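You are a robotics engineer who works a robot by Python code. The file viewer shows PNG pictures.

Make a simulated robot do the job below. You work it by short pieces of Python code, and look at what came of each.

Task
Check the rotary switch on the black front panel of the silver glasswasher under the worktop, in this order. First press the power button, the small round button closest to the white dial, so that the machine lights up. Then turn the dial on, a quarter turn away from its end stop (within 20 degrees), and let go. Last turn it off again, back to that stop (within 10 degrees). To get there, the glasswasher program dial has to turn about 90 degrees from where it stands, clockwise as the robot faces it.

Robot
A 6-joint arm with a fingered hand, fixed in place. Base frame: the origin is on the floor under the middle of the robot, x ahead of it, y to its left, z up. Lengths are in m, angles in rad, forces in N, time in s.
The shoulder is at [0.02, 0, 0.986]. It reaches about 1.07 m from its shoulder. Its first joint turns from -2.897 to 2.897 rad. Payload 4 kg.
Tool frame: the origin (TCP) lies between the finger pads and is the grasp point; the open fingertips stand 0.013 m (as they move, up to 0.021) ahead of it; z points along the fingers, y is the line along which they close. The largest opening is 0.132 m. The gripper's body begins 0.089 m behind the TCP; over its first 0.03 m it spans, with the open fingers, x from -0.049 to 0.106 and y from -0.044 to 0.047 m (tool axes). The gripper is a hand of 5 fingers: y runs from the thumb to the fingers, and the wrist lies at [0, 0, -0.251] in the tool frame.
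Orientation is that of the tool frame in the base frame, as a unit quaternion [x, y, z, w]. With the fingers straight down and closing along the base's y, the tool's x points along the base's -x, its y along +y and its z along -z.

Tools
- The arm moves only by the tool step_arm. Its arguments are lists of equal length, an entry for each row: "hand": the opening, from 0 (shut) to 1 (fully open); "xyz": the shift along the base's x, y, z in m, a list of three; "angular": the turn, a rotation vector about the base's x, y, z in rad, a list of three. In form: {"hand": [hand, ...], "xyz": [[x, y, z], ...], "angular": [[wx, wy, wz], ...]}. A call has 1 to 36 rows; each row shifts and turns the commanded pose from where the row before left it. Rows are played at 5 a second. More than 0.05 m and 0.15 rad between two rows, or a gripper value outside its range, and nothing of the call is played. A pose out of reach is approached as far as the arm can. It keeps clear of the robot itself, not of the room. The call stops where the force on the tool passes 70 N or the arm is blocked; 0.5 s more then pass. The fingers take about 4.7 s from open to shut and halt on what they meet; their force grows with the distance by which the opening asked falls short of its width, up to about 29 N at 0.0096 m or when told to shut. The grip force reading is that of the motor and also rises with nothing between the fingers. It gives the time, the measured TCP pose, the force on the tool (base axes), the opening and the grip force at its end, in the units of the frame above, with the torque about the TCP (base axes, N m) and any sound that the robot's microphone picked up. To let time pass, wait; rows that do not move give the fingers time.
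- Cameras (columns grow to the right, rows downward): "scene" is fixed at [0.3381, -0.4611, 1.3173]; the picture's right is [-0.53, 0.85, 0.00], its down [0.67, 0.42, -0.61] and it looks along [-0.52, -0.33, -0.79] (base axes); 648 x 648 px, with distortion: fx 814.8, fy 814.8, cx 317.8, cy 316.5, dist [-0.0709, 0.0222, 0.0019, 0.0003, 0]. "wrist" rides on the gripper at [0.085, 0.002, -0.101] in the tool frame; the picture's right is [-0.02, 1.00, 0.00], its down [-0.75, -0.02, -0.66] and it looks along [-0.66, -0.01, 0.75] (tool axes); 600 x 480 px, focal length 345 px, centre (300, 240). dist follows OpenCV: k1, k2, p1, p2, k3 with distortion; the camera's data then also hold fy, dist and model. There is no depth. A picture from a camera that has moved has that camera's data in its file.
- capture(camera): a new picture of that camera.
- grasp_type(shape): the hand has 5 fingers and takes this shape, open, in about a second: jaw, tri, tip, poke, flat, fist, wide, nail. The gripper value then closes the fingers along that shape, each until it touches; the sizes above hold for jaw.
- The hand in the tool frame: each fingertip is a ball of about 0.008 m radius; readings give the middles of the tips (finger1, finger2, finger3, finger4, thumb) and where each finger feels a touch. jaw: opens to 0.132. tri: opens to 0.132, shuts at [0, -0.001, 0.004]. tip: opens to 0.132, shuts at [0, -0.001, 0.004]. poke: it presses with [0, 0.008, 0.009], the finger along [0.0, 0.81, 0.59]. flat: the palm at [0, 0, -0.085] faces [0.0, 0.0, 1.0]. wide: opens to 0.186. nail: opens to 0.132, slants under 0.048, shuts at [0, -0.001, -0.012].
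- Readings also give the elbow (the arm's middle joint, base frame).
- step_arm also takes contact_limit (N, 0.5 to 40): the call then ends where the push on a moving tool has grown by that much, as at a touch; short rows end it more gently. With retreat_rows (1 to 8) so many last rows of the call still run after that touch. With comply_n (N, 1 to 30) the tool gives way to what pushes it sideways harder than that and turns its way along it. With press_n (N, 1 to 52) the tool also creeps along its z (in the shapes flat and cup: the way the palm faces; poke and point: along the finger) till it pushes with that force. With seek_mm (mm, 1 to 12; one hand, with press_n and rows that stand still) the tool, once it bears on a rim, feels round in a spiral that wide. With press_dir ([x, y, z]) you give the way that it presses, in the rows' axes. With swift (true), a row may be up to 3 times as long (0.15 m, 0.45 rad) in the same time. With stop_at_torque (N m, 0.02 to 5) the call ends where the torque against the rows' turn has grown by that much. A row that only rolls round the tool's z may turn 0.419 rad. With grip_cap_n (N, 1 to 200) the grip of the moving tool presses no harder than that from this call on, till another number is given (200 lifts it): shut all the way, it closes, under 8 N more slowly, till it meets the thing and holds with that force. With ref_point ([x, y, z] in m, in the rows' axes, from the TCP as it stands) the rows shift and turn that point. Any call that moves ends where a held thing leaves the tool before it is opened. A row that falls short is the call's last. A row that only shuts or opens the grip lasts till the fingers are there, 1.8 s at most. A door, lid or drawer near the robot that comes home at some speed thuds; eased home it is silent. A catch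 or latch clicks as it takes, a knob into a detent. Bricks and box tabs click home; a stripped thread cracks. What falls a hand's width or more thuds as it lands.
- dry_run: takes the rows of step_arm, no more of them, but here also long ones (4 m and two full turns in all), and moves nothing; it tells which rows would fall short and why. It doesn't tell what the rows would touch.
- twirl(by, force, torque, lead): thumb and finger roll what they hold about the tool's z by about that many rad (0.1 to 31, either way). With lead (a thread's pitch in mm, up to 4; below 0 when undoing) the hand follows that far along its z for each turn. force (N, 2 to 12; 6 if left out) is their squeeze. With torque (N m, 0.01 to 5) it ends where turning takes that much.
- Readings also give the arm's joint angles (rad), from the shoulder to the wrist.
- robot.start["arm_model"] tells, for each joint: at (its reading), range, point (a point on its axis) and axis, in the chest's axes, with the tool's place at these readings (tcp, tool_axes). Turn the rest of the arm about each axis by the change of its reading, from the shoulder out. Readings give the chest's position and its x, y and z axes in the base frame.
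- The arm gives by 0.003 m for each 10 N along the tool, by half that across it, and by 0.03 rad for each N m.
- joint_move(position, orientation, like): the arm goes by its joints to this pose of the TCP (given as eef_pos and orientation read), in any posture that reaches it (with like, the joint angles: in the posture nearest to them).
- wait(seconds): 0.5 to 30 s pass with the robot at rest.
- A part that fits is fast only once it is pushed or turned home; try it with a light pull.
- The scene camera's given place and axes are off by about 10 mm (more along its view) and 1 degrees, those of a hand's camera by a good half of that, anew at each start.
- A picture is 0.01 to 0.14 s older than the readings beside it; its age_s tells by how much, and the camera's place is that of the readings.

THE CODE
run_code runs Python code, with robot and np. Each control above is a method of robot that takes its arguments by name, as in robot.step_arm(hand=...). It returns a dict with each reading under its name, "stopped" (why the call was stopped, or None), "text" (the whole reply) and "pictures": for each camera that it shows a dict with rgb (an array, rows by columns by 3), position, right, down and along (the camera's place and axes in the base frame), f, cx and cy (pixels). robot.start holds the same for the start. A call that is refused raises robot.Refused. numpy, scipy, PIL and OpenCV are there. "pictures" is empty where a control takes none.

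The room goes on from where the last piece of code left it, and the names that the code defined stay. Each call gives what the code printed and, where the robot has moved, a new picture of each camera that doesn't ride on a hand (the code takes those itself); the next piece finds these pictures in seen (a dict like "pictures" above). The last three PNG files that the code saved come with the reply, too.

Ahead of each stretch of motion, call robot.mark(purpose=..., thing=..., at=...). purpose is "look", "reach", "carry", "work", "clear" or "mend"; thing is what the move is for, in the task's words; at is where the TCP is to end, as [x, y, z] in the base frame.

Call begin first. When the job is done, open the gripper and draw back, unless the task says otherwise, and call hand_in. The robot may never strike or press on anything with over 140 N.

Request:
begin()

```text
The code runs in /workdir/runs/start0.
time_s: 0.0
eef_pos: [-0.1939, -0.5765, 0.821]
orientation: [0.0, 1.0, -0.001, -0.001]
ft_force: [-0.3, -0.1, -0.1]
ft_torque: [-0.02, -0.01, 0.01]
finger_gap: 0.132
finger_force: 0.0
shape: jaw
fingertips: [[0.0355, 0.0743, 0.0054], [0.0119, 0.0741, 0.0048], [-0.0119, 0.0737, 0.0053], [-0.035, 0.0737, 0.0046], [0.0002, -0.0759, 0.0029]]
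joint angles: [1.925, 0.733, 0.0, 1.625, 0.0, 0.785, 2.787]
elbow: [-0.0952, -0.3131, 1.2978]
chest position: [-0.0001, -0.0004, 0.9857]
chest axes: [[1.0, -0.0002, 0.0], [0.0002, 1.0, 0.0], [0.0, 0.0, 1.0]]
at 0 s; pictures: scene
```

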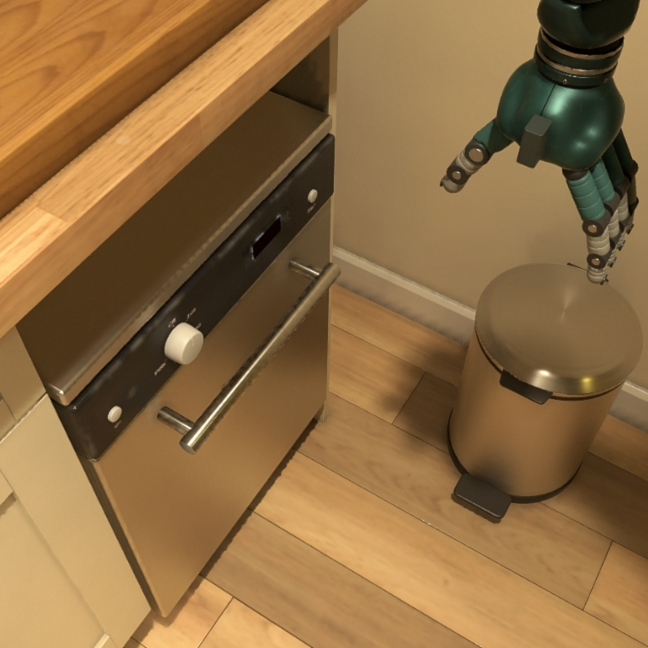

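```python
import json, cv2
from PIL import Image
s=robot.start
for k,v in s.items():
    if k not in('pictures','text'): print(k,v)
for k,p in s['pictures'].items():
    print(k,{a:b for a,b in p.items() if a!='rgb'})
w=robot.capture(camera='wrist')
print(w['text'])
pw=w['pictures']['wrist']
print({a:b for a,b in pw.items() if a!='rgb'})
Image.fromarray(pw['rgb']).save('w0.png')
ps=s['pictures']['scene']
Image.fromarray(ps['rgb']).save('s0.png')
Image.fromarray(ps['rgb']).crop((60,260,260,460)).resize((1000,1000),Image.LANCZOS).save('s0c.png')
```

```text
stopped None
time_s 0.0
eef_pos [-0.1939, -0.5765, 0.821]
orientation [0.0, 1.0, -0.001, -0.001]
ft_force [-0.3, -0.1, -0.1]
ft_torque [-0.02, -0.01, 0.01]
finger_gap 0.132
finger_force 0.0
shape jaw
fingertips [[0.0355, 0.0743, 0.0054], [0.0119, 0.0741, 0.0048], [-0.0119, 0.0737, 0.0053], [-0.035, 0.0737, 0.0046], [0.0002, -0.0759, 0.0029]]
joint angles [1.925, 0.733, 0.0, 1.625, 0.0, 0.785, 2.787]
elbow [-0.0952, -0.3131, 1.2978]
chest position [-0.0001, -0.0004, 0.9857]
chest axes [[1.0, -0.0002, 0.0], [0.0002, 1.0, 0.0], [0.0, 0.0, 1.0]]
arm_model {'at': [1.92545, 0.73269, 0.0, 1.6242, 0.00035, 0.78522, 2.78642], 'range': [[-2.86234, 2.86234], [-1.46608, 2.05949], [0.0, 0.0], [0.03491, 2.56563], [-1.46608, 1.46608], [-2.00713, 2.00713], [-3.00197, 3.00197]], 'point': [[0.02, 0.0, -0.1761], [0.02, 0.0, 0.0], [-0.0117, -0.0856, 0.1014], [-0.096, -0.3133, 0.311], [-0.173, -0.5212, 0.1462], [-0.1937, -0.5769, 0.0868], [-0.1937, -0.5768, 0.0168]], 'axis': [[0.0, 0.0, -1.0], [0.9378, -0.3473, 0.0], [0.0, 0.0, 0.0], [0.9378, -0.3473, 0.0], [0.2457, 0.6636, -0.7066], [0.9377, -0.3476, -0.0003], [-0.0001, 0.0006, -1.0]], 'slides': [False, False, False, False, False, False, False], 'tcp': [-0.1937, -0.5767, -0.1646], 'tool_axes':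 [[-1.0, -0.0001, 0.0001], [-0.0001, 1.0, 0.0006], [-0.0001, 0.0006, -1.0]]}
scene {'position': array([ 0.3381, -0.4611,  1.3173]), 'right': array([-0.534 ,  0.8455,  0.    ]), 'down': array([ 0.6686,  0.4223, -0.612 ]), 'along': array([-0.5174, -0.3268, -0.7909]), 'f': 814.8, 'cx': 317.8, 'cy': 316.5, 'fy': 814.8, 'dist': array([-0.0709,  0.0222,  0.0019,  0.0003,  0.    ]), 'model': 'radial', 'age_s': 0.105}
wrist {'position': array([-0.2794, -0.575 ,  0.9221]), 'right': array([ 1.990e-02,  9.998e-01, -1.000e-04]), 'down': array([ 0.7528, -0.0149,  0.6581]), 'along': array([ 0.6579, -0.0132, -0.753 ]), 'f': 345.0, 'cx': 300.0, 'cy': 240.0, 'age_s': 0.03}
taken
{'position': array([-0.2794, -0.575 ,  0.9221]), 'right': array([ 1.990e-02,  9.998e-01, -1.000e-04]), 'down': array([ 0.7528, -0.0149,  0.6581]), 'along': array([ 0.6579, -0.0132, -0.753 ]), 'f': 345.0, 'cx': 300.0, 'cy': 240.0, 'age_s': 0.03}
at 0 s; pictures: w0.png, s0.png, s0c.png
```

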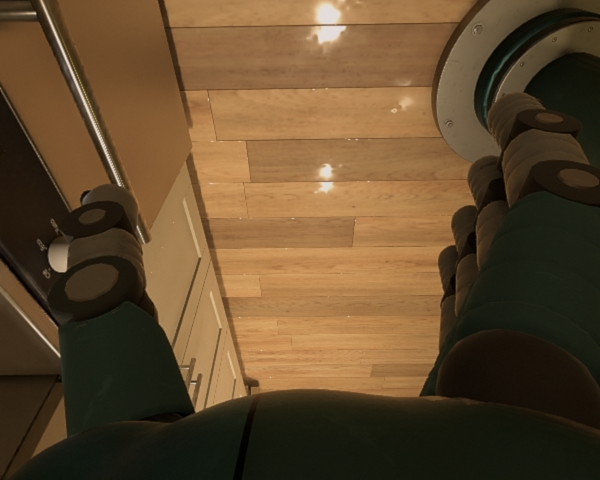

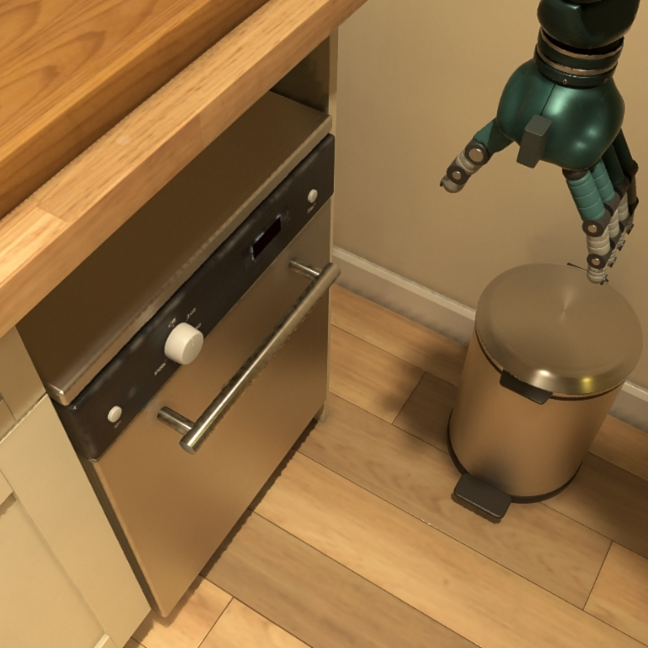

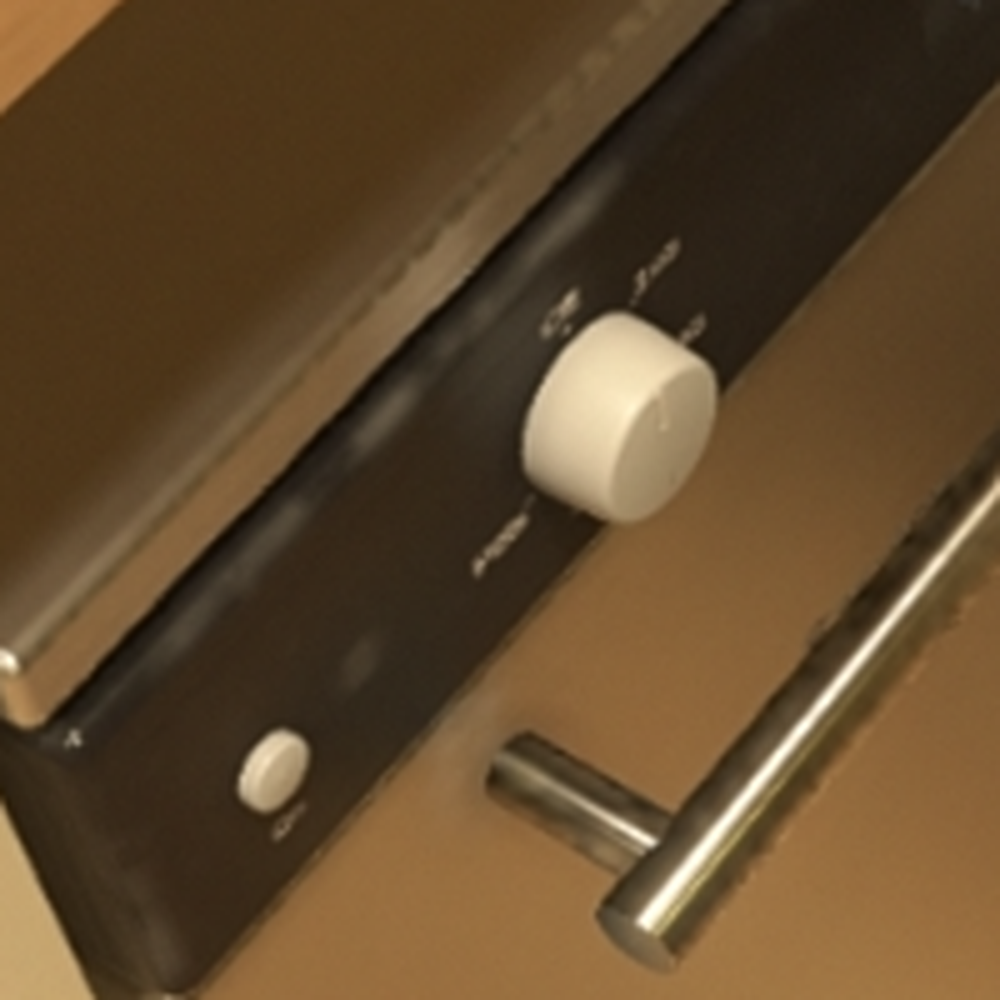

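```python
def ray(p,u,v):
    if 'dist' in p:
        K=np.array([[p['f'],0,p['cx']],[0,p.get('fy',p['f']),p['cy']],[0,0,1]])
        x,y=cv2.undistortPoints(np.array([[[u,v]]],float),K,np.array(p['dist'],float))[0,0]
    else:
        x,y=(u-p['cx'])/p['f'],(v-p['cy'])/p['f']
    d=np.array(p['along'])+x*np.array(p['right'])+y*np.array(p['down'])
    return np.array(p['position'],float),d/np.linalg.norm(d)
def proj(p,X):
    d=np.array(X,float)-p['position']
    c=np.array([d@p['right'],d@p['down'],d@p['along']])
    if 'dist' in p:
        K=np.array([[p['f'],0,p['cx']],[0,p.get('fy',p['f']),p['cy']],[0,0,1]])
        return cv2.projectPoints(c[None],np.zeros(3),np.zeros(3),K,np.array(p['dist'],float))[0][0,0]
    return np.array([p['cx']+p['f']*c[0]/c[2],p['cy']+p['f']*c[1]/c[2]])
def tri(rays):
    A=np.zeros((3,3));b=np.zeros(3)
    for o,d in rays:
        M=np.eye(3)-np.outer(d,d);A+=M;b+=M@o
    X=np.linalg.solve(A,b)
    return X,[np.linalg.norm(np.cross(X-o,d)) for o,d in rays]
def onplane(p,u,v,ax,val):
    o,d=ray(p,u,v);return o+d*(val-o[ax])/d[ax]
np.set_printoptions(precision=4,suppress=True)
print('handle end',tri([ray(ps,187.5,447),ray(pw,145,241)]))
print('dial',tri([ray(ps,192.5,349),ray(pw,70,253)]))
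print('door corner',tri([ray(ps,165,617),ray(pw,191,151)]))
for uv in [(165,617),(326,402),(322,422),(205,577),(297,452),(253,512),(150,610)]:
    print(uv,onplane(ps,*uv,2,0))
for uv in [(170,27),(184,90),(209,250),(240,380)]:
    print(uv,onplane(pw,*uv,2,0))
im=Image.fromarray(pw['rgb']).crop((0,140,200,340)).resize((1000,1000),Image.LANCZOS)
im=Image.fromarray((255*(np.array(im)/255.)**0.6).astype(np.uint8));im.save('w0c.png')
Image.fromarray(ps['rgb']).crop((220,120,380,300)).resize((960,1080),Image.LANCZOS).save('s0d.png')
for t in s['fingertips']:
    X=np.array(s['eef_pos'])+np.array([-t[0],t[1],-t[2]]);print(proj(ps,X))
```

```text
handle end (array([ 0.0532, -0.8092,  0.5379]), [np.float64(0.0020211218801565213), np.float64(0.0020211218801566267)])
dial (array([-0.0102, -0.8402,  0.6288]), [np.float64(0.006701335058194951), np.float64(0.006701335058195013)])
door corner (array([ 0.1353, -0.8652,  0.0845]), [np.float64(0.004744933551072232), np.float64(0.004744933551071983)])
(165, 617) [ 0.1219 -0.8876  0.    ]
(326, 402) [-0.3591 -0.8831  0.    ]
(322, 422) [-0.3182 -0.8664  0.    ]
(205, 577) [ 0.0344 -0.8729  0.    ]
(297, 452) [-0.2409 -0.8715  0.    ]
(253, 512) [-0.1026 -0.872   0.    ]
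(150, 610) [ 0.1262 -0.915   0.    ]
(170, 27) [-0.1317 -0.8778  0.    ]
(184, 90) [ 0.008  -0.8793  0.    ]
(209, 250) [ 0.568  -0.9235 -0.    ]
(240, 380) [ 1.5422 -0.9415  0.    ]
[624.9693 214.0129]
[615.9636 229.9021]
[605.9213 247.3591]
[596.6197 264.1732]
[453.3403 171.4893]
at 0 s; pictures: w0c.png, s0d.png
```

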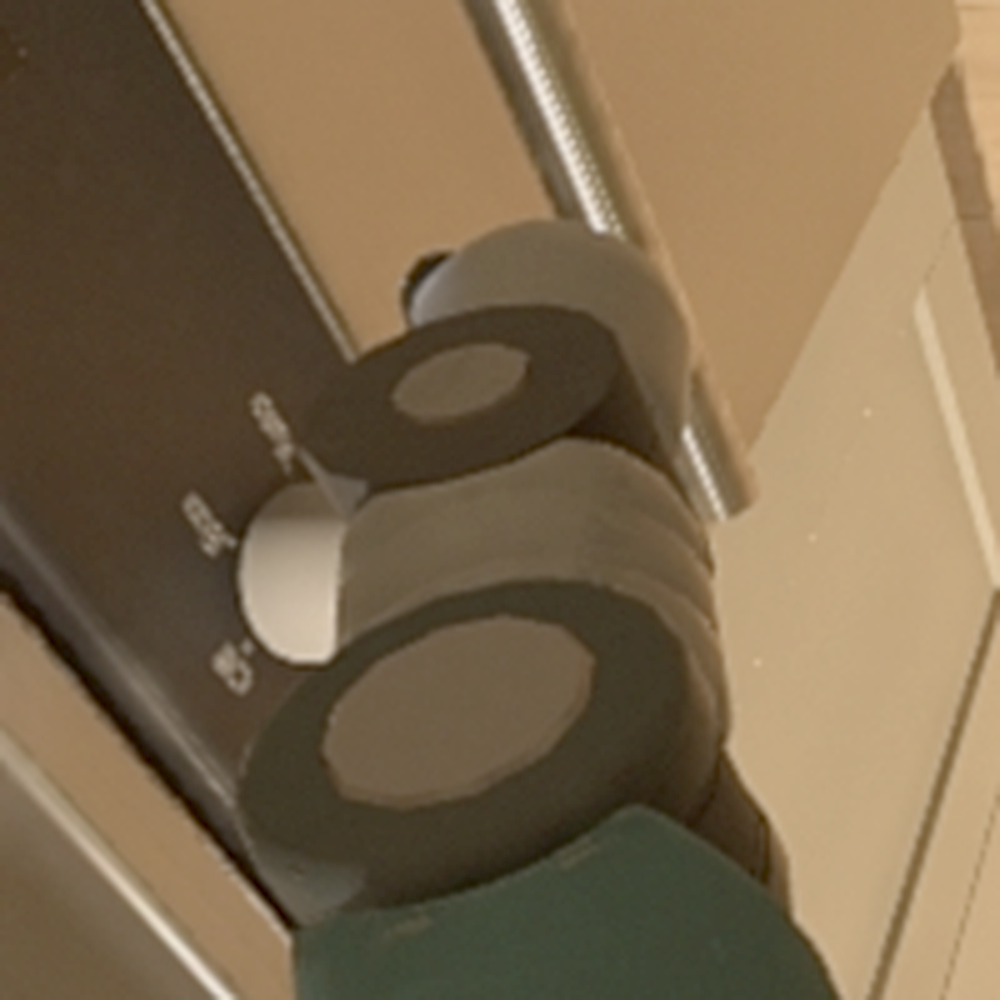

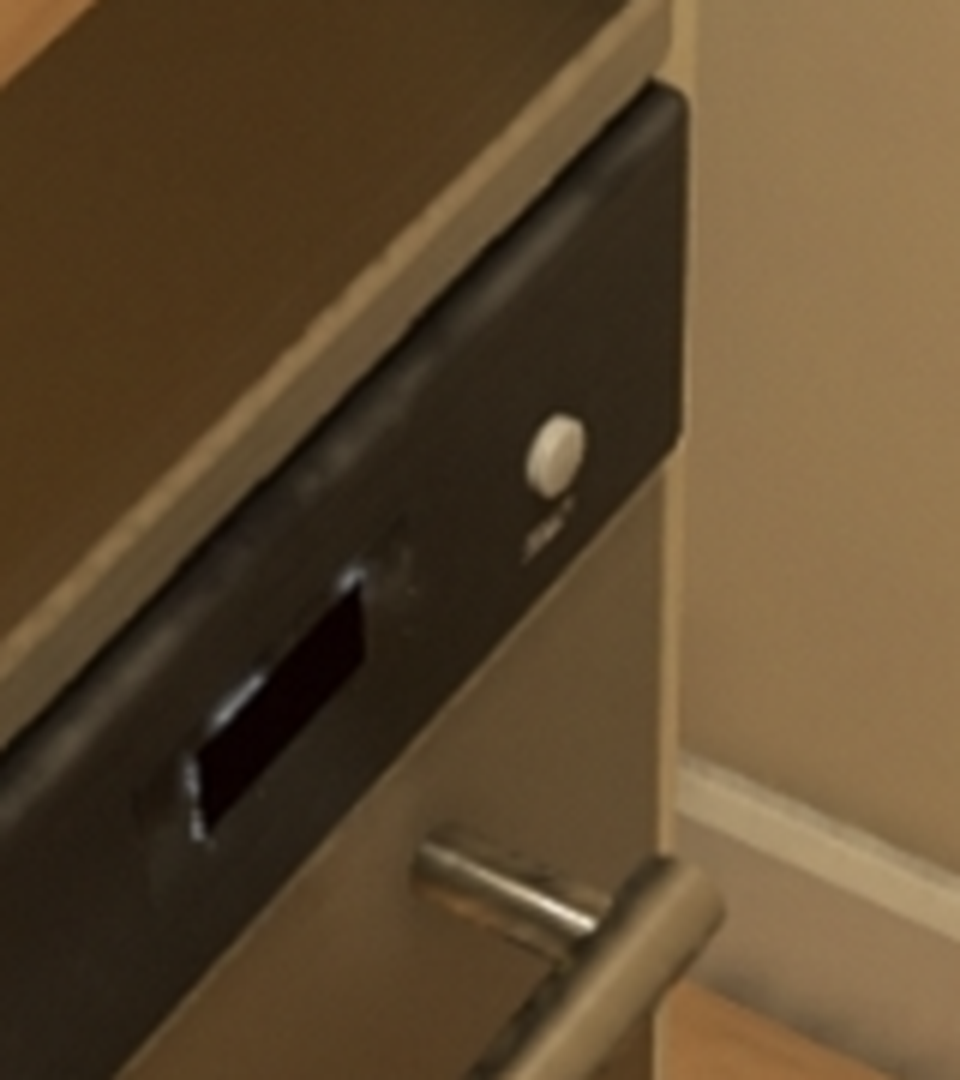

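```python
for n,a,b in [('offdot',(173.2,326),(49.4,269.6)),('off',(172.2,322.6),(46.4,274)),('eco',(191.4,313),(41,245))]:
    print(n,tri([ray(ps,a[0]-.5,a[1]-.5),ray(pw,*b)]))
for Y in (-0.85,-0.86):
  print(Y)
  for n,uv,dy in [('btn',(115.5,414.5),0.004),('dialface',(192.7,349),0.025),('dialbase',(175,340),0),('start',(313,196),0.004),('ptl',(74,408),0),('pbl',(98,459),0),('ptr',(334,137),0),('pbr',(333,193),0),('hpost',(162,413),0),('hpost2',(291,264),0),('hend',(187.5,447),0.045),('hend2',(335,268),0.045)]:
    print(n,onplane(ps,*uv,1,Y+dy))
for uv in [(0,335),(366,0),(0,222),(268,0),(0,290),(330,0)]:
    print(uv,onplane(ps,*uv,2,0.86),onplane(ps,*uv,2,0.9))
for uv in [(334,283),(440,345),(648,430)]: print('wall',onplane(ps,*uv,2,0))
for uv in [(449,440),(583,460),(520,503)]: print('bin',onplane(ps,*uv,2,0))
```

```text
offdot (array([-0.0078, -0.8568,  0.6542]), [np.float64(0.0021952440871416535), np.float64(0.0021952440871416887)])
off (array([-0.0075, -0.8568,  0.6605]), [np.float64(0.00227020922886011), np.float64(0.002270209228860256)])
eco (array([-0.0363, -0.8567,  0.6451]), [np.float64(0.0021725818636618766), np.float64(0.002172581863661912)])
-0.85
btn [ 0.0982 -0.846   0.6336]
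dialface [ 0.0002 -0.825   0.643 ]
dialbase [-0.0014 -0.85    0.6384]
start [-0.2605 -0.846   0.634 ]
ptl [ 0.1334 -0.85    0.6909]
pbl [ 0.1326 -0.85    0.5926]
ptr [-0.3136 -0.85    0.6854]
pbr [-0.3139 -0.85    0.5938]
hpost [ 0.0407 -0.85    0.5521]
hpost2 [-0.2148 -0.85    0.552 ]
hend [ 0.0554 -0.805   0.5425]
hend2 [-0.2471 -0.805   0.5407]
-0.86
btn [ 0.092  -0.856   0.6158]
dialface [-0.0091 -0.835   0.6244]
dialbase [-0.0101 -0.86    0.6209]
start [-0.276  -0.856   0.6162]
ptl [ 0.1281 -0.86    0.6748]
pbl [ 0.1273 -0.86    0.574 ]
ptr [-0.3304 -0.86    0.6692]
pbr [-0.3307 -0.86    0.5752]
hpost [ 0.0331 -0.86    0.5324]
hpost2 [-0.2291 -0.86    0.5323]
hend [ 0.0472 -0.815   0.5199]
hend2 [-0.2641 -0.815   0.5181]
(0, 335) [ 0.1723 -0.8308  0.86  ] [ 0.1868 -0.7985  0.9   ]
(366, 0) [-0.3373 -0.8289  0.86  ] [-0.2783 -0.7967  0.9   ]
(0, 222) [ 0.093 -0.913  0.86 ] [ 0.1145 -0.8735  0.9   ]
(268, 0) [-0.2833 -0.9145  0.86  ] [-0.229  -0.8748  0.9   ]
(0, 290) [ 0.1429 -0.8612  0.86  ] [ 0.1599 -0.8262  0.9   ]
(330, 0) [-0.3174 -0.8603  0.86  ] [-0.26   -0.8253  0.9   ]
wall [-0.6176 -1.0243  0.    ]
wall [-0.5931 -0.7612  0.    ]
wall [-0.6268 -0.3421  0.    ]
bin [-0.4102 -0.6491  0.    ]
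bin [-0.5027 -0.4235  0.    ]
bin [-0.3643 -0.487   0.    ]
at 0 s; pictures: none, as the robot has not moved
```

```python
from scipy.spatial.transform import Rotation as Rot
def show(r):
    print({k:v for k,v in r.items() if k not in('pictures','text','chest axes','chest position')})
robot.mark(purpose='reach',thing='power button',at=[0.094,-0.83,0.622])
r=robot.grasp_type(shape='poke');print(r['text'])
pw1=robot.capture(camera='wrist')['pictures']['wrist']
Image.fromarray(pw1['rgb']).save('w1.png')
p=robot.capture(camera='scene')['pictures']['scene']
Image.fromarray(p['rgb']).crop((408,40,648,300)).resize((960,1040),Image.LANCZOS).save('s1c.png')
```

```text
time_s: 1.6
eef_pos: [-0.1938, -0.5765, 0.8211]
orientation: [0.0, 1.0, -0.001, -0.001]
ft_force: [0.4, 0.2, 0.0]
ft_torque: [-0.02, -0.01, 0.03]
finger_gap: 0.0001
finger_force: 0.1
shape: poke
fingertips: [[0.0359, 0.0087, -0.031], [0.0123, 0.0224, -0.0139], [-0.0124, 0.0224, -0.0142], [-0.0349, 0.0087, -0.0302], [-0.0004, 0.0254, -0.0142]]
joint angles: [1.925, 0.733, 0.0, 1.625, 0.0, 0.785, 2.787]
elbow: [-0.0952, -0.3131, 1.2978]
chest position: [-0.0001, -0.0004, 0.9857]
chest axes: [[1.0, 0.0, 0.0], [0.0, 1.0, 0.0], [0.0, 0.0, 1.0]]
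at 2 s; pictures: scene, w1.png, s1c.png
```

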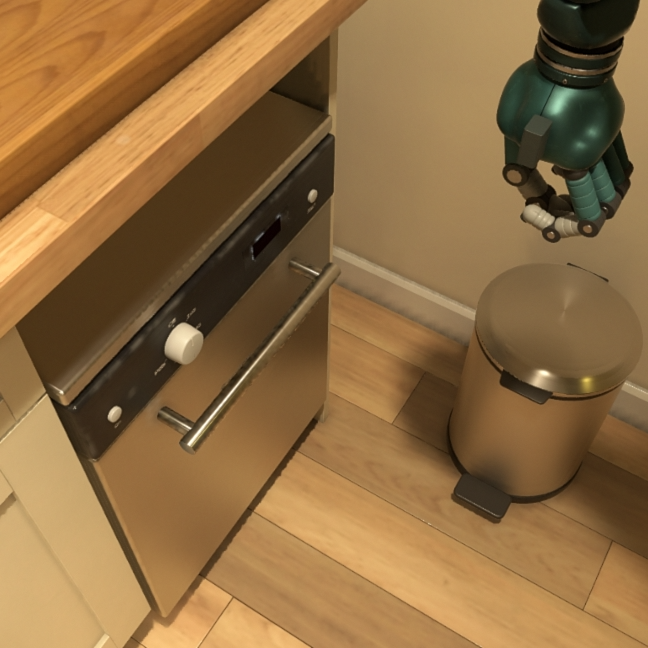

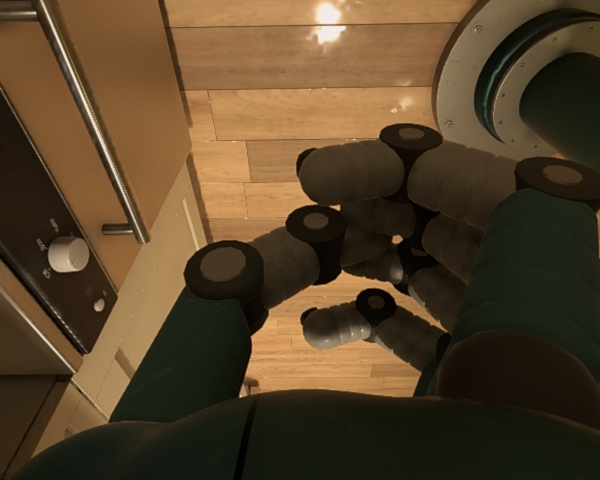

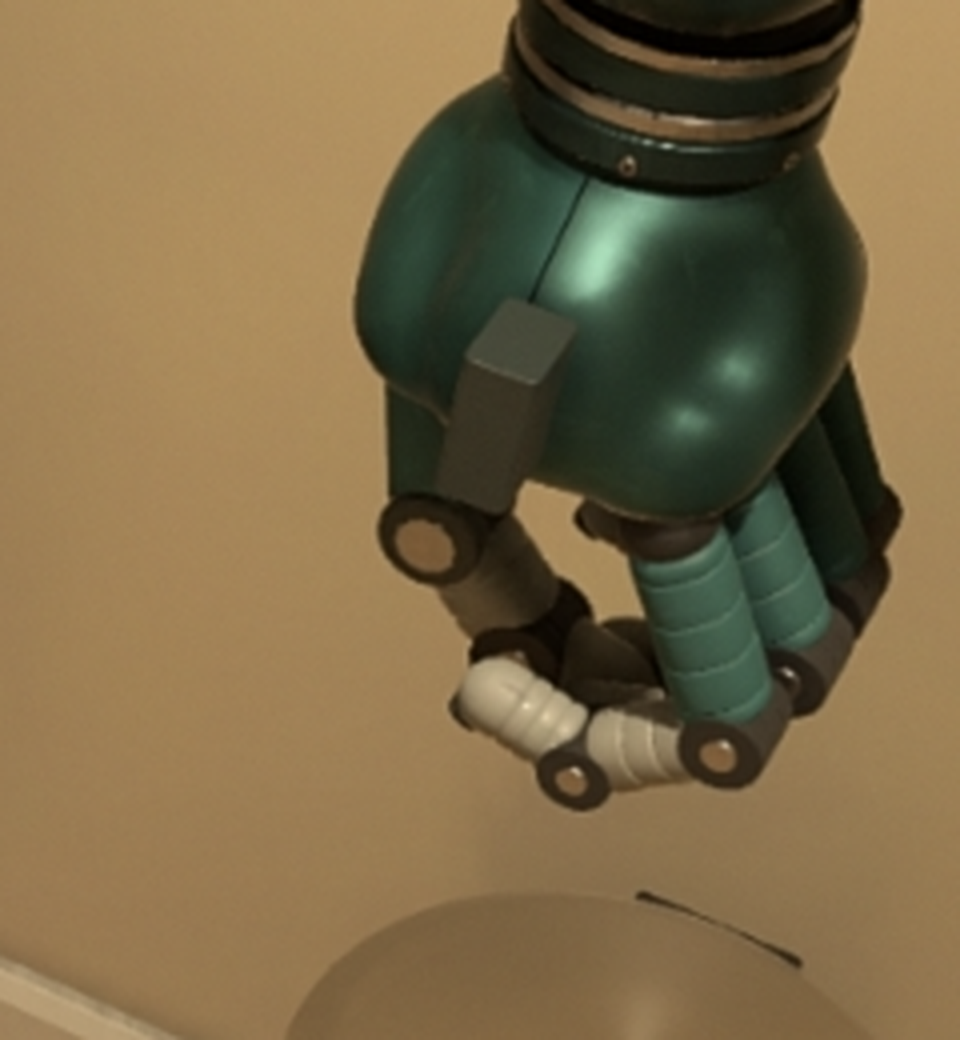

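```python
r=robot.capture(camera='wrist');print(r.keys())
pw1=r['pictures']['wrist']
def crop(p,box,sc,name,g=1.0):
    im=Image.fromarray(p['rgb']).crop(box);im=im.resize((int(im.width*sc),int(im.height*sc)),Image.LANCZOS)
    Image.fromarray((255*(np.array(im)/255.)**g).astype(np.uint8)).save(name)
crop(pw1,(170,100,570,400),2.5,'w1a.png',0.5)
crop(pw1,(0,180,170,360),6,'w1b.png',0.7)
crop(seen['scene'],(470,120,648,270),6,'s1c.png',0.7)
```

```text
dict_keys(['stopped', 'text', 'taken', 'pictures'])
at 2 s; pictures: w1a.png, w1b.png, s1c.png
```

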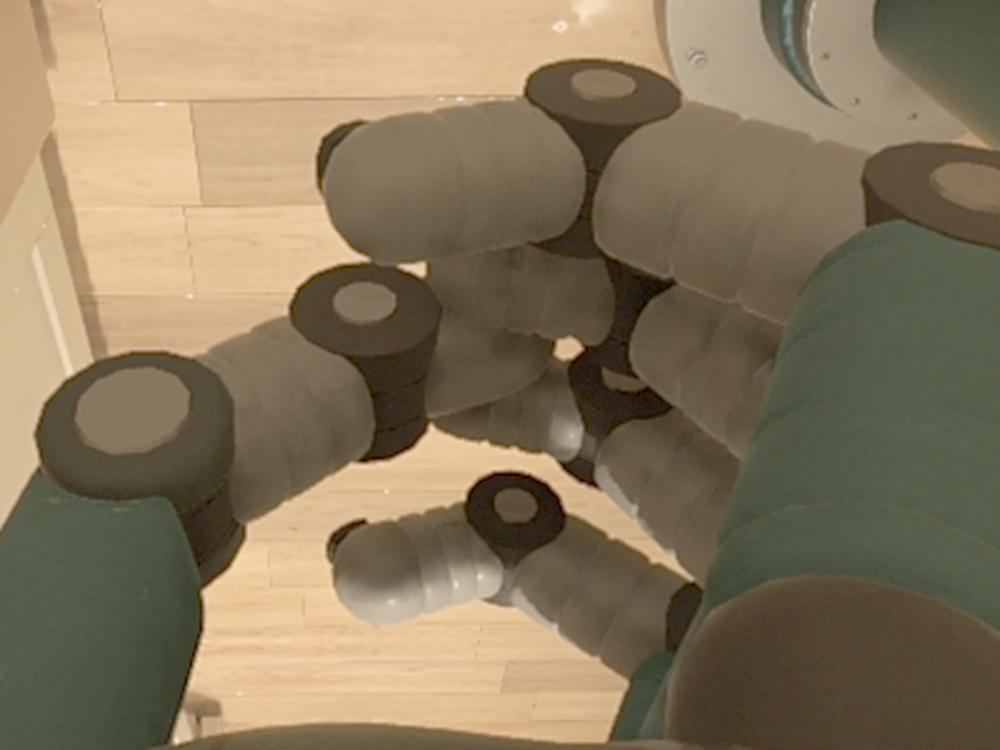

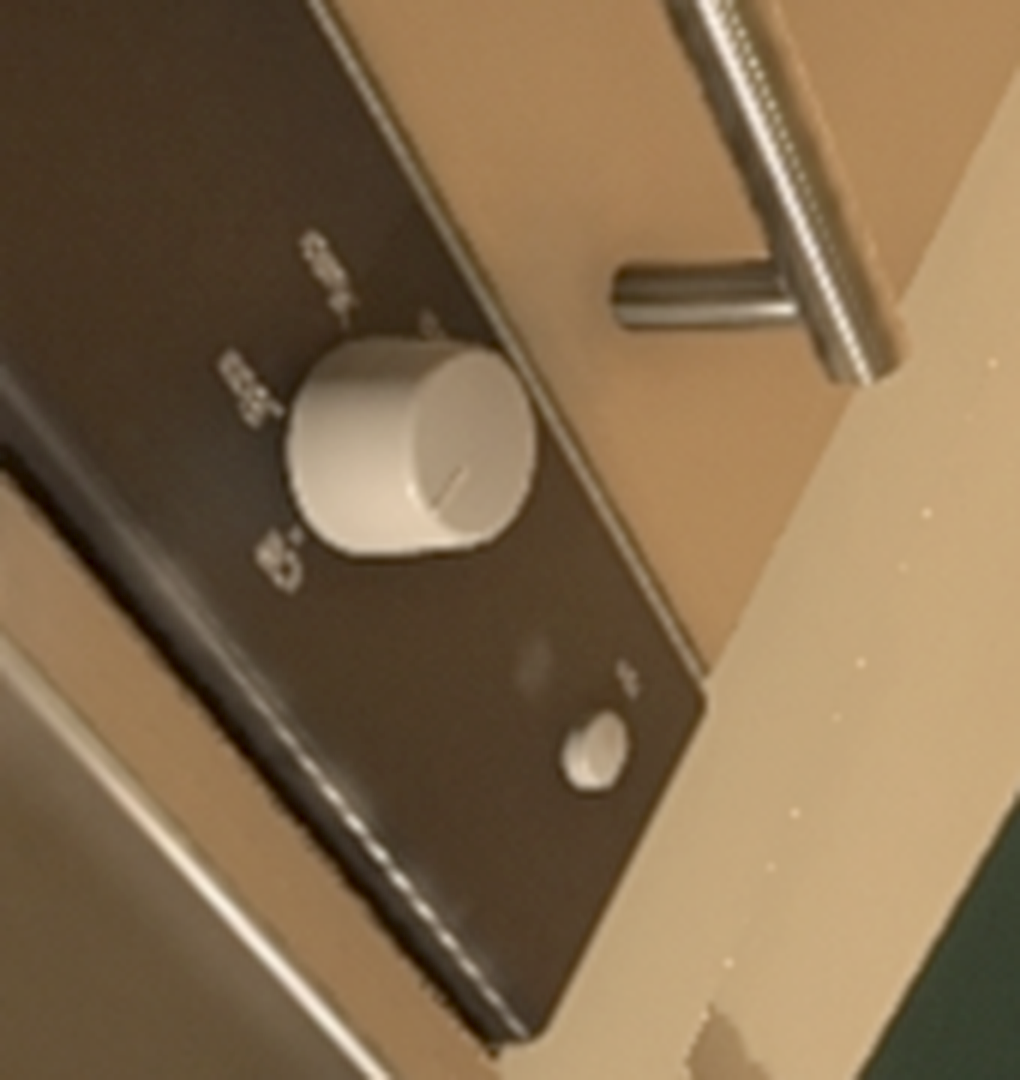

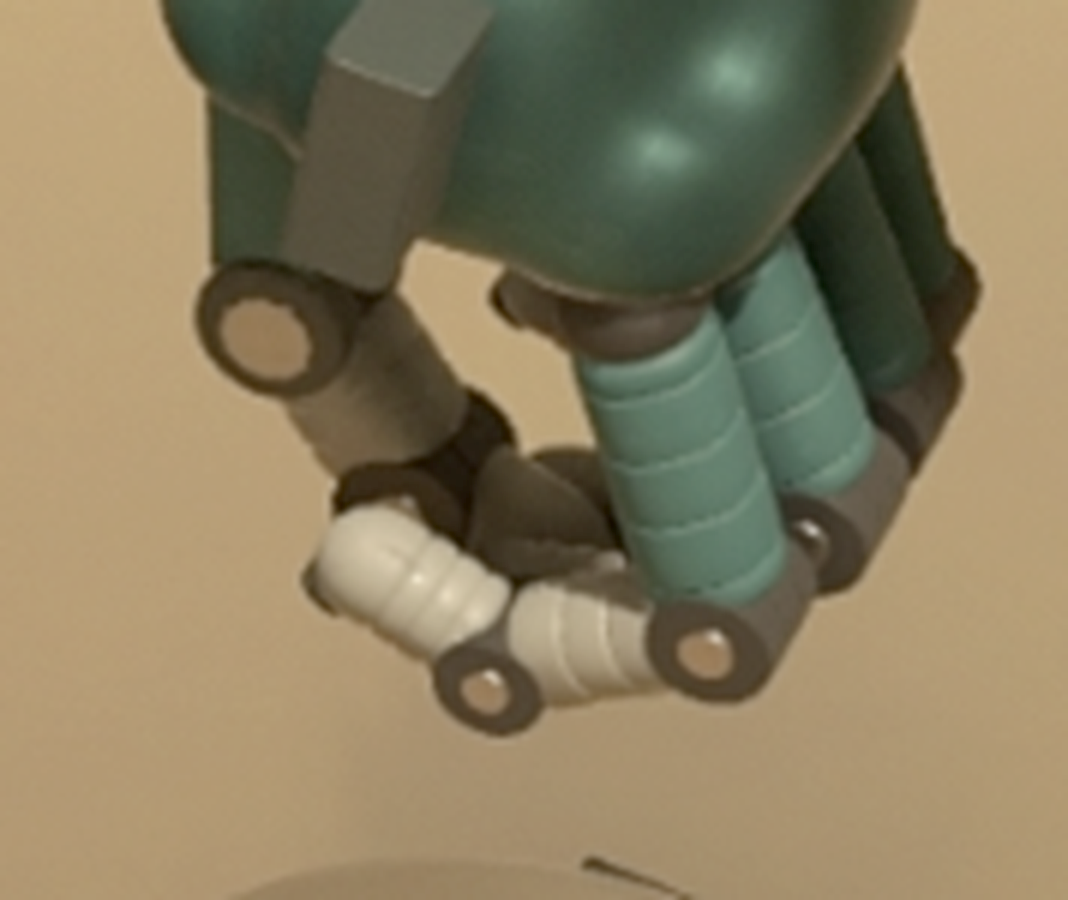

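```python
R0=Rot.from_quat([0,1,-0.001,-0.001]).as_matrix();P0=np.array([-0.1938,-0.5765,0.8211])
def totool(p,R,P):
    q=dict(p);q['position']=R.T@(p['position']-P)
    for k in('right','down','along'):q[k]=R.T@p[k]
    return q
pt=totool(pw1,R0,P0)
for n,uv,x in [('f1dip',(411,134),0.044),('f1pip',(562,175),0.045),('f1tip',(326,176),0.0355),('f4dip',(376,302),-0.027),('f4tip',(323,328),-0.035),('thip',(316,221),0.01),('thmp',(223,263),0.012),('thtip',(372,240),0),('f3dip',(420,250),-0.003)]:
    print(n,onplane(pt,*uv,0,x))
print('btn',tri([ray(ps,115.5,414),ray(pw1,604/6,180+747/6)]))
print('dialface',tri([ray(ps,192.3,348.5),ray(pw1,472/6,180+447/6)]))
print('post',tri([ray(ps,162,412.5),ray(pw1,628/6,180+297/6)]))
am=s['arm_model'];C=np.array(s['chest position'])
def fk(q):
    R=np.eye(3);t=np.zeros(3);pts=[]
    for i in range(7):
        a=np.array(am['axis'][i]);p=np.array(am['point'][i])
        pts.append(R@p+t+C)
        Ri=Rot.from_rotvec(a*(q[i]-am['at'][i])).as_matrix()
        t=R@(p-Ri@p)+t;R=R@Ri
    return R@np.array(am['tcp'])+t+C,R@np.array(am['tool_axes']).T,np.array(pts)
from scipy.optimize import least_squares
idx=[0,1,3,4,5,6];rg=np.array(am['range'])
def ik(P,R,q0):
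    def f(x):
        q=np.zeros(7);q[idx]=x;p,r,_=fk(q)
        return np.r_[p-P,0.3*Rot.from_matrix(r@R.T).as_rotvec()]
    o=least_squares(f,np.clip(np.array(q0)[idx],rg[idx,0]+1e-4,rg[idx,1]-1e-4),bounds=(rg[idx,0],rg[idx,1]))
    q=np.zeros(7);q[idx]=o.x;return q,np.linalg.norm(o.fun)
Rd=np.diag([-1.,1,-1])
Rh=Rot.from_rotvec([-np.pi/2,0,0]).as_matrix()@Rd
print(Rh)
q0=np.array(am['at'])
for roll in (-180,-135,-90,-45,0,45,90,135):
    R=Rh@Rot.from_rotvec([0,0,np.radians(roll)]).as_matrix()
    for P in ([-0.007,-0.84,0.627],[0.094,-0.84,0.622]):
        best=min((ik(np.array(P),R,[1.6,1.4,0,1.3,0,-1,j]) for j in(-2,0,2)),key=lambda a:a[1])
        print(roll,best[0],round(best[1],4),fk(best[0])[2][3])
```

```text
f1dip [ 0.044   0.0315 -0.0094]
f1pip [ 0.045   0.0587 -0.034 ]
f1tip [ 0.0355  0.0077 -0.0167]
f4dip [-0.027   0.0303 -0.0116]
f4tip [-0.035   0.0085 -0.0182]
thip [ 0.01    0.0057 -0.0045]
thmp [ 0.012  -0.0233 -0.0268]
thtip [ 0.      0.0268 -0.0038]
f3dip [-0.003   0.0446 -0.0065]
btn (array([ 0.0934, -0.8542,  0.6232]), [np.float64(0.0018097266551438873), np.float64(0.0018097266551439972)])
dialface (array([-0.0077, -0.8354,  0.6303]), [np.float64(0.0024964796560520866), np.float64(0.0024964796560520562)])
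post (array([ 0.0327, -0.8619,  0.5349]), [np.float64(0.002484251406513777), np.float64(0.0024842514065137227)])
[[-1.  0.  0.]
 [ 0.  0. -1.]
 [ 0. -1. -0.]]
-180 [ 1.6637  1.5469  0.      1.3258 -0.3377 -1.2867 -0.3252] 0.0 [-0.0223 -0.4539  0.9562]
-180 [ 1.361   1.5897  0.      1.2597  0.6365 -1.2128  0.6055] 0.0 [ 0.1144 -0.4443  0.9368]
-135 [ 1.6638  1.5469  0.      1.3258 -0.3378 -1.2866  0.4601] 0.0 [-0.0224 -0.4539  0.9562]
-135 [ 1.361   1.5897  0.      1.2597  0.6364 -1.2128  1.3909] 0.0 [ 0.1144 -0.4443  0.9368]
-90 [ 1.6638  1.5469  0.      1.3258 -0.338  -1.2866  1.2454] 0.0 [-0.0224 -0.4539  0.9562]
-90 [ 1.3611  1.5897  0.      1.2598  0.6364 -1.2128  2.1762] 0.0 [ 0.1144 -0.4443  0.9368]
-45 [ 1.6638  1.547   0.      1.3258 -0.3381 -1.2866  2.0307] 0.0 [-0.0224 -0.4539  0.9562]
-45 [ 1.3611  1.5897  0.      1.2597  0.6363 -1.2128  2.9616] 0.0 [ 0.1144 -0.4443  0.9368]
0 [ 1.6638  1.547   0.      1.3257 -0.3381 -1.2866  2.8161] 0.0 [-0.0224 -0.4539  0.9562]
0 [ 1.3611  1.5897  0.      1.2597  0.6363 -1.2128 -2.5362] 0.0 [ 0.1144 -0.4443  0.9367]
45 [ 1.6638  1.547   0.      1.3257 -0.338  -1.2866 -2.6816] 0.0 [-0.0224 -0.4539  0.9562]
45 [ 1.3611  1.5898  0.      1.2597  0.6364 -1.2128 -1.7508] 0.0 [ 0.1144 -0.4443  0.9367]
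90 [ 1.6637  1.547   0.      1.3258 -0.3378 -1.2866 -1.896 ] 0.0 [-0.0224 -0.4539  0.9562]
90 [ 1.361   1.5898  0.      1.2596  0.6364 -1.2128 -0.9653] 0.0 [ 0.1144 -0.4443  0.9367]
135 [ 1.6637  1.547   0.      1.3258 -0.3377 -1.2867 -1.1105] 0.0 [-0.0223 -0.4539  0.9562]
135 [ 1.361   1.5898  0.      1.2597  0.6365 -1.2128 -0.1799] 0.0 [ 0.1144 -0.4442  0.9367]
at 2 s; pictures: none, as the robot has not moved
```

```python
def Rroll(deg): return Rh@Rot.from_rotvec([0,0,np.radians(deg)]).as_matrix()
def rows_from(poses,P,R):
    xyz=[];ang=[]
    for p,r in poses:
        xyz.append((p-P).tolist());ang.append(Rot.from_matrix(r@R.T).as_rotvec().tolist());P,R=p,r
    return xyz,ang
def ease(n,a=0.25):
    t=(np.arange(n)+.5)/n;v=np.minimum(1,np.minimum(t,1-t)/a);return np.cumsum(v)/v.sum()
Pa=np.array([0.088,-0.765,0.63]);Ra=Rroll(-95)
qa,e=ik(Pa,Ra,[1.4,1.5,0,1.3,0.5,-1.2,2.1]);print(qa,e)
poses=[]
for t in ease(20):
    q=q0+(qa-q0)*t;p,R,pts=fk(q);poses.append((p,R));print(p,R[:,2],pts[5])
xyz,ang=rows_from(poses,*fk(q0)[:2])
print(np.linalg.norm(xyz,axis=1).max(),np.linalg.norm(ang,axis=1).max())
print(robot.dry_run(hand=[1]*len(xyz),xyz=xyz,angular=ang)['text'])
```

```text
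[ 1.2797  1.6309  0.      1.4442  1.3526 -1.2722  2.8264] 9.862107342502971e-14
[-0.1946 -0.58    0.8178] [-0.0092 -0.0055 -0.9999] [-0.1923 -0.5787  1.0692]
[-0.197  -0.5886  0.808 ] [-0.0372 -0.0239 -0.999 ] [-0.1877 -0.5827  1.0591]
[-0.2011 -0.6024  0.7922] [-0.0853 -0.0541 -0.9949] [-0.1797 -0.5889  1.0424]
[-0.2069 -0.6207  0.7717] [-0.1551 -0.0963 -0.9832] [-0.1679 -0.5965  1.0189]
[-0.2139 -0.6424  0.7482] [-0.2468 -0.1509 -0.9573] [-0.1519 -0.6045  0.9889]
[-0.2203 -0.6646  0.7262] [-0.3469 -0.2138 -0.9132] [-0.1331 -0.6109  0.9558]
[-0.2241 -0.6853  0.7087] [-0.4401 -0.2805 -0.853 ] [-0.1135 -0.6148  0.9232]
[-0.2243 -0.7046  0.6956] [-0.521  -0.3523 -0.7775] [-0.0933 -0.6161  0.8911]
[-0.2196 -0.7228  0.6865] [-0.584  -0.4297 -0.6887] [-0.0728 -0.6149  0.8596]
[-0.2091 -0.7399  0.6807] [-0.6242 -0.5125 -0.5896] [-0.0522 -0.6111  0.829 ]
[-0.1918 -0.7556  0.6773] [-0.6374 -0.5992 -0.4845] [-0.0316 -0.605   0.7992]
[-0.1672 -0.7694  0.6752] [-0.6202 -0.6874 -0.3779] [-0.0113 -0.5966  0.7703]
[-0.135  -0.7803  0.6731] [-0.5712 -0.7733 -0.2754] [ 0.0086 -0.586   0.7424]
[-0.0954 -0.7875  0.6697] [-0.4901 -0.8524 -0.1824] [ 0.0278 -0.5732  0.7155]
[-0.049  -0.7896  0.6636] [-0.379  -0.9196 -0.104 ] [ 0.0463 -0.5584  0.6897]
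[-0.0024 -0.7862  0.6549] [-0.2564 -0.9653 -0.0498] [ 0.0621 -0.5435  0.6674]
[ 0.0363 -0.7795  0.6456] [-0.1491 -0.9886 -0.0202] [ 0.0738 -0.531   0.6507]
[ 0.0648 -0.7723  0.6375] [-0.0675 -0.9977 -0.0064] [ 0.0818 -0.5215  0.6391]
[ 0.0822 -0.767   0.6319] [-0.017  -0.9999 -0.0012] [ 0.0865 -0.5156  0.6323]
[ 0.088 -0.765  0.63 ] [-0. -1. -0.] [ 0.0881 -0.5136  0.63  ]
0.04753937919796676 0.18152774039996974
every row is in reach
fingertips at the last pose, as now bent (base frame): [[0.082, -0.733, 0.666], [0.067, -0.75, 0.644], [0.065, -0.75, 0.62], [0.076, -0.733, 0.596], [0.063, -0.75, 0.632]]
at 2 s; pictures: scene
```

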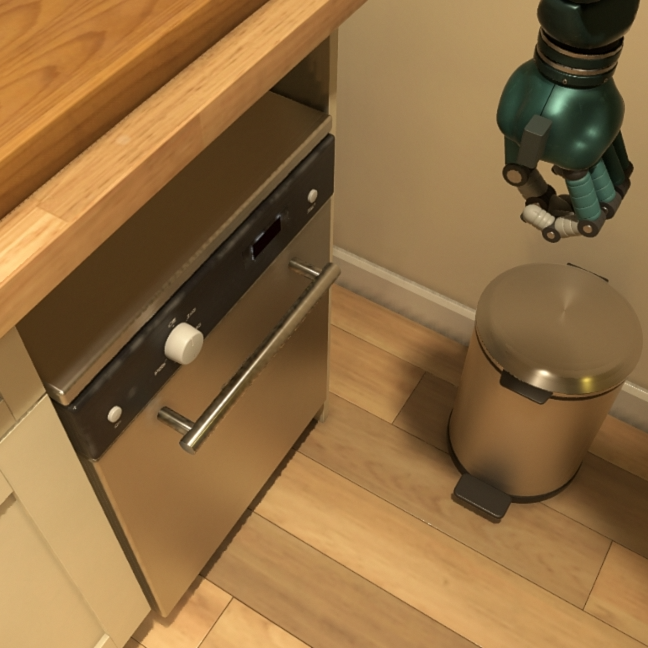

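```python
def Rplane(P,tilt,roll):
    az=np.arctan2(P[0]-0.02,-P[1])
    return Rot.from_rotvec([0,0,az]).as_matrix()@Rot.from_rotvec([np.radians(tilt),0,0]).as_matrix()@Rroll(roll)
Pa=np.array([0.086,-0.775,0.64]);Ra=Rplane(Pa,22,-30);print(Ra)
qa,e=ik(Pa,Ra,[1.4,1.5,0,1.3,0.0,-1.0,2.6]);print(qa,e)
poses=[]
for t in ease(16):
    q=q0+(qa-q0)*t;p,R,pts=fk(q);poses.append((p,R));print(p,R[:,2],pts[5])
xyz,ang=rows_from(poses,*fk(q0)[:2])
m=np.linalg.norm(xyz,axis=1).max(),np.linalg.norm(ang,axis=1).max();print(m)
d=robot.dry_run(hand=[1]*len(xyz),xyz=xyz,angular=ang)['text'];print(d)
if m[0]<0.05 and m[1]<0.15 and 'every row' in d and min(p[1] for p,_ in poses)>-0.79:
    r=robot.step_arm(hand=[1]*len(xyz),xyz=xyz,angular=ang);print(r['text'])
    Pc,Rc=Pa.copy(),Ra.copy()
    pw2=robot.capture(camera='wrist')['pictures']['wrist'];crop(pw2,(0,0,600,480),2,'w2.png',0.7)
```

```text
[[-0.847  -0.5257  0.0787]
 [-0.2601  0.2808 -0.9238]
 [ 0.4636 -0.803  -0.3746]]
[ 1.4855  1.2736  0.      1.7053  0.0005 -1.0241  2.6186] 8.53655239876273e-09
[-0.1923 -0.5813  0.8174] [-0.0044 -0.011  -0.9999] [-0.1913 -0.5785  1.0688]
[-0.1876 -0.5936  0.8066] [-0.0165 -0.0461 -0.9988] [-0.1835 -0.5821  1.0577]
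[-0.179  -0.6137  0.7893] [-0.0344 -0.1051 -0.9939] [-0.1704 -0.5873  1.0392]
[-0.1653 -0.6405  0.7667] [-0.0548 -0.1883 -0.9806] [-0.1515 -0.5933  1.0133]
[-0.1472 -0.6692  0.7433] [-0.0712 -0.2832 -0.9564] [-0.1294 -0.598   0.9838]
[-0.1269 -0.6952  0.7224] [-0.08   -0.3766 -0.9229] [-0.1068 -0.6006  0.9545]
[-0.1045 -0.7183  0.7041] [-0.0814 -0.4673 -0.8803] [-0.0841 -0.6009  0.9254]
[-0.0803 -0.7382  0.6882] [-0.0756 -0.5538 -0.8292] [-0.0613 -0.599   0.8966]
[-0.0544 -0.7545  0.6747] [-0.063  -0.635  -0.7699] [-0.0386 -0.5949  0.8683]
[-0.0274 -0.767   0.6635] [-0.0441 -0.7097 -0.7031] [-0.0163 -0.5886  0.8403]
[ 0.0006 -0.7754  0.6546] [-0.0197 -0.7768 -0.6294] [ 0.0055 -0.5802  0.8129]
[ 0.0291 -0.7796  0.6478] [ 0.0096 -0.8354 -0.5496] [ 0.0267 -0.5697  0.786 ]
[ 0.0541 -0.7798  0.6435] [ 0.0384 -0.879  -0.4753] [ 0.0445 -0.5588  0.763 ]
[ 0.0719 -0.7778  0.6413] [ 0.0604 -0.9055 -0.42  ] [ 0.0567 -0.5502  0.7469]
[ 0.0825 -0.7758  0.6403] [ 0.0741 -0.9195 -0.386 ] [ 0.0639 -0.5447  0.7374]
[ 0.086 -0.775  0.64 ] [ 0.0787 -0.9238 -0.3746] [ 0.0662 -0.5428  0.7342]
(np.float64(0.04113214376565278), np.float64(0.1110318553009195))
every row is in reach
fingertips at the last pose, as now bent (base frame): [[0.049, -0.753, 0.66], [0.063, -0.759, 0.633], [0.084, -0.752, 0.622], [0.109, -0.734, 0.628], [0.072, -0.755, 0.625]]
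time_s: 5.3
eef_pos: [0.0859, -0.7755, 0.6398]
orientation: [-0.246, 0.792, -0.545, -0.122]
ft_force: [0.5, -0.3, 0.0]
ft_torque: [0.0, -0.02, 0.01]
finger_gap: 0.0001
finger_force: 0.2
shape: poke
fingertips: [[0.0348, 0.0121, -0.0331], [0.012, 0.024, -0.0197], [-0.0118, 0.0225, -0.0204], [-0.0347, 0.0108, -0.032], [-0.0003, 0.024, -0.0202]]
joint angles: [1.482, 1.274, 0.0, 1.702, 0.016, -1.018, 2.635]
elbow: [0.0608, -0.4459, 1.0792]
joints allow a turn about the tool's z of: [0.349, -5.585]
chest position: [-0.0001, -0.0004, 0.9857]
chest axes: [[1.0, 0.0, 0.0], [0.0, 1.0, 0.0], [0.0, 0.0, 1.0]]
at 5 s; pictures: scene, w2.png
```

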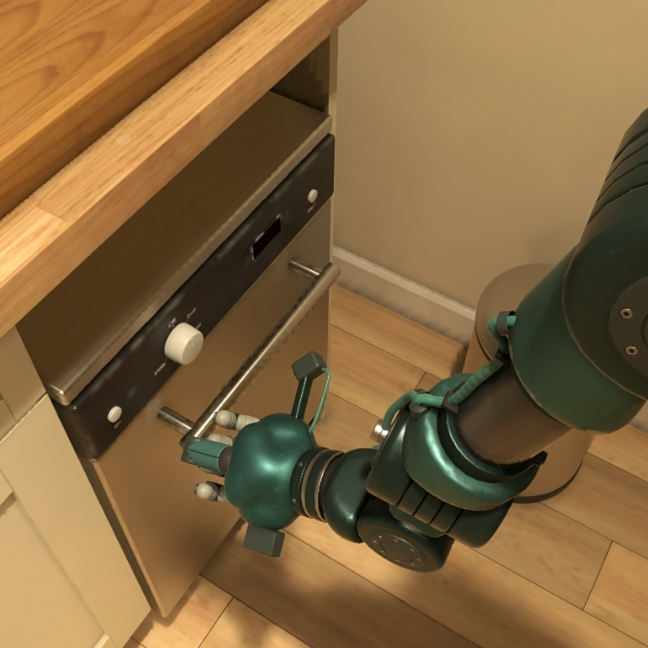

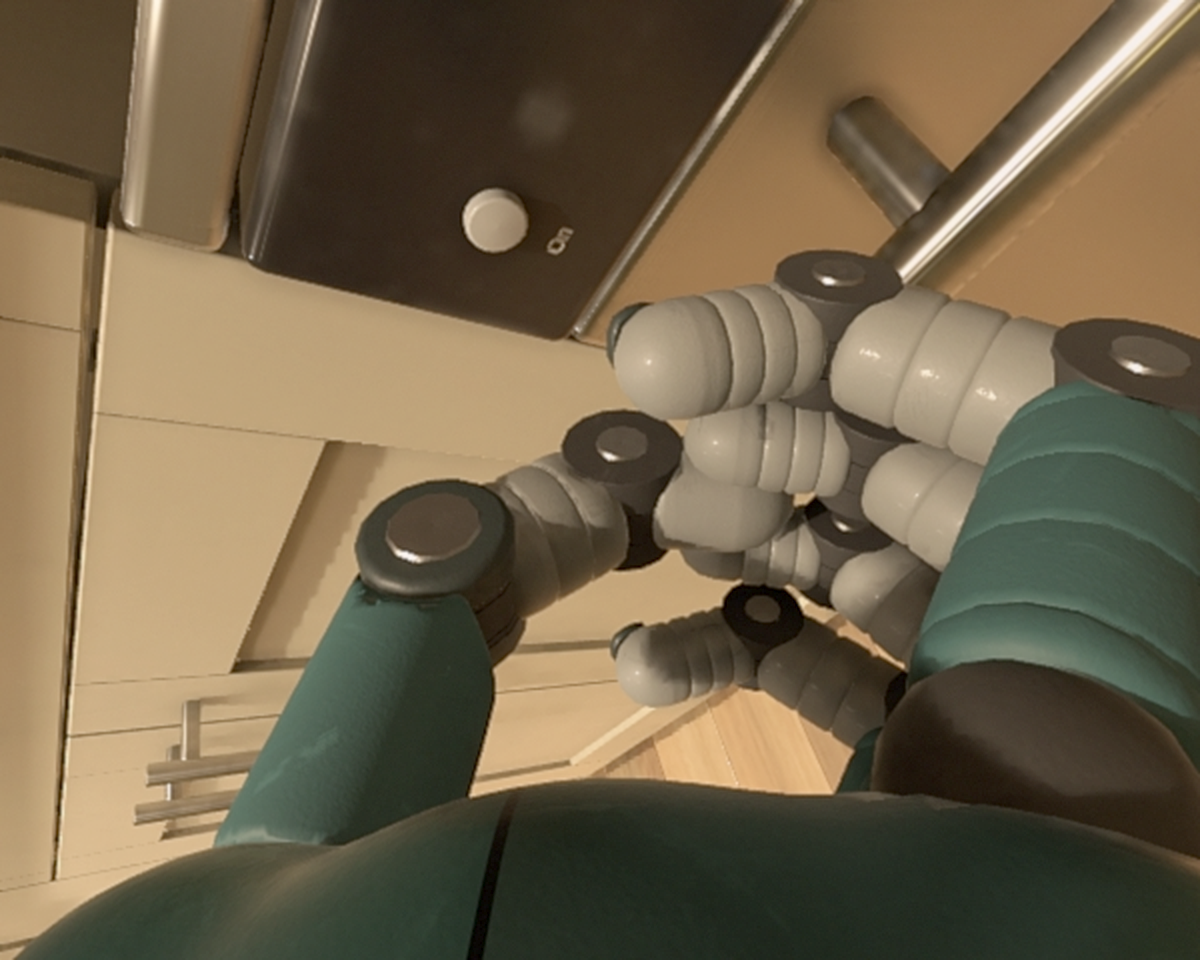

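```python
r2=r
robot.mark(purpose='mend',thing='power button',at=Pc.tolist())
r=robot.grasp_type(shape='jaw');print(r['text']);r3=r
pw3=robot.capture(camera='wrist')['pictures']['wrist'];crop(pw3,(0,0,600,480),2,'w3.png',0.7)
print({a:b for a,b in pw3.items() if a!='rgb'})
```

```text
time_s: 6.2
eef_pos: [0.0857, -0.7754, 0.6396]
orientation: [-0.247, 0.792, -0.545, -0.122]
ft_force: [-0.7, -0.3, -0.6]
ft_torque: [0.0, -0.01, 0.0]
finger_gap: 0.13
finger_force: 0.1
shape: jaw
fingertips: [[0.0344, 0.069, 0.0063], [0.0122, 0.0777, 0.0052], [-0.0117, 0.0781, 0.0056], [-0.0351, 0.0691, 0.0059], [-0.0003, -0.0705, 0.0061]]
joint angles: [1.482, 1.274, 0.0, 1.702, 0.014, -1.018, 2.635]
elbow: [0.0567, -0.4444, 1.0774]
chest position: [-0.0001, -0.0004, 0.9857]
chest axes: [[1.0, 0.0, 0.0], [0.0, 1.0, 0.0], [0.0, 0.0, 1.0]]
{'position': array([ 0.0053, -0.7034,  0.7154]), 'right': array([-0.5044,  0.2918, -0.8128]), 'down': array([ 0.5985,  0.7966, -0.0854]), 'along': array([ 0.6225, -0.5294, -0.5764]), 'f': 345.0, 'cx': 300.0, 'cy': 240.0, 'age_s': 0.044}
at 6 s; pictures: scene, w3.png
```

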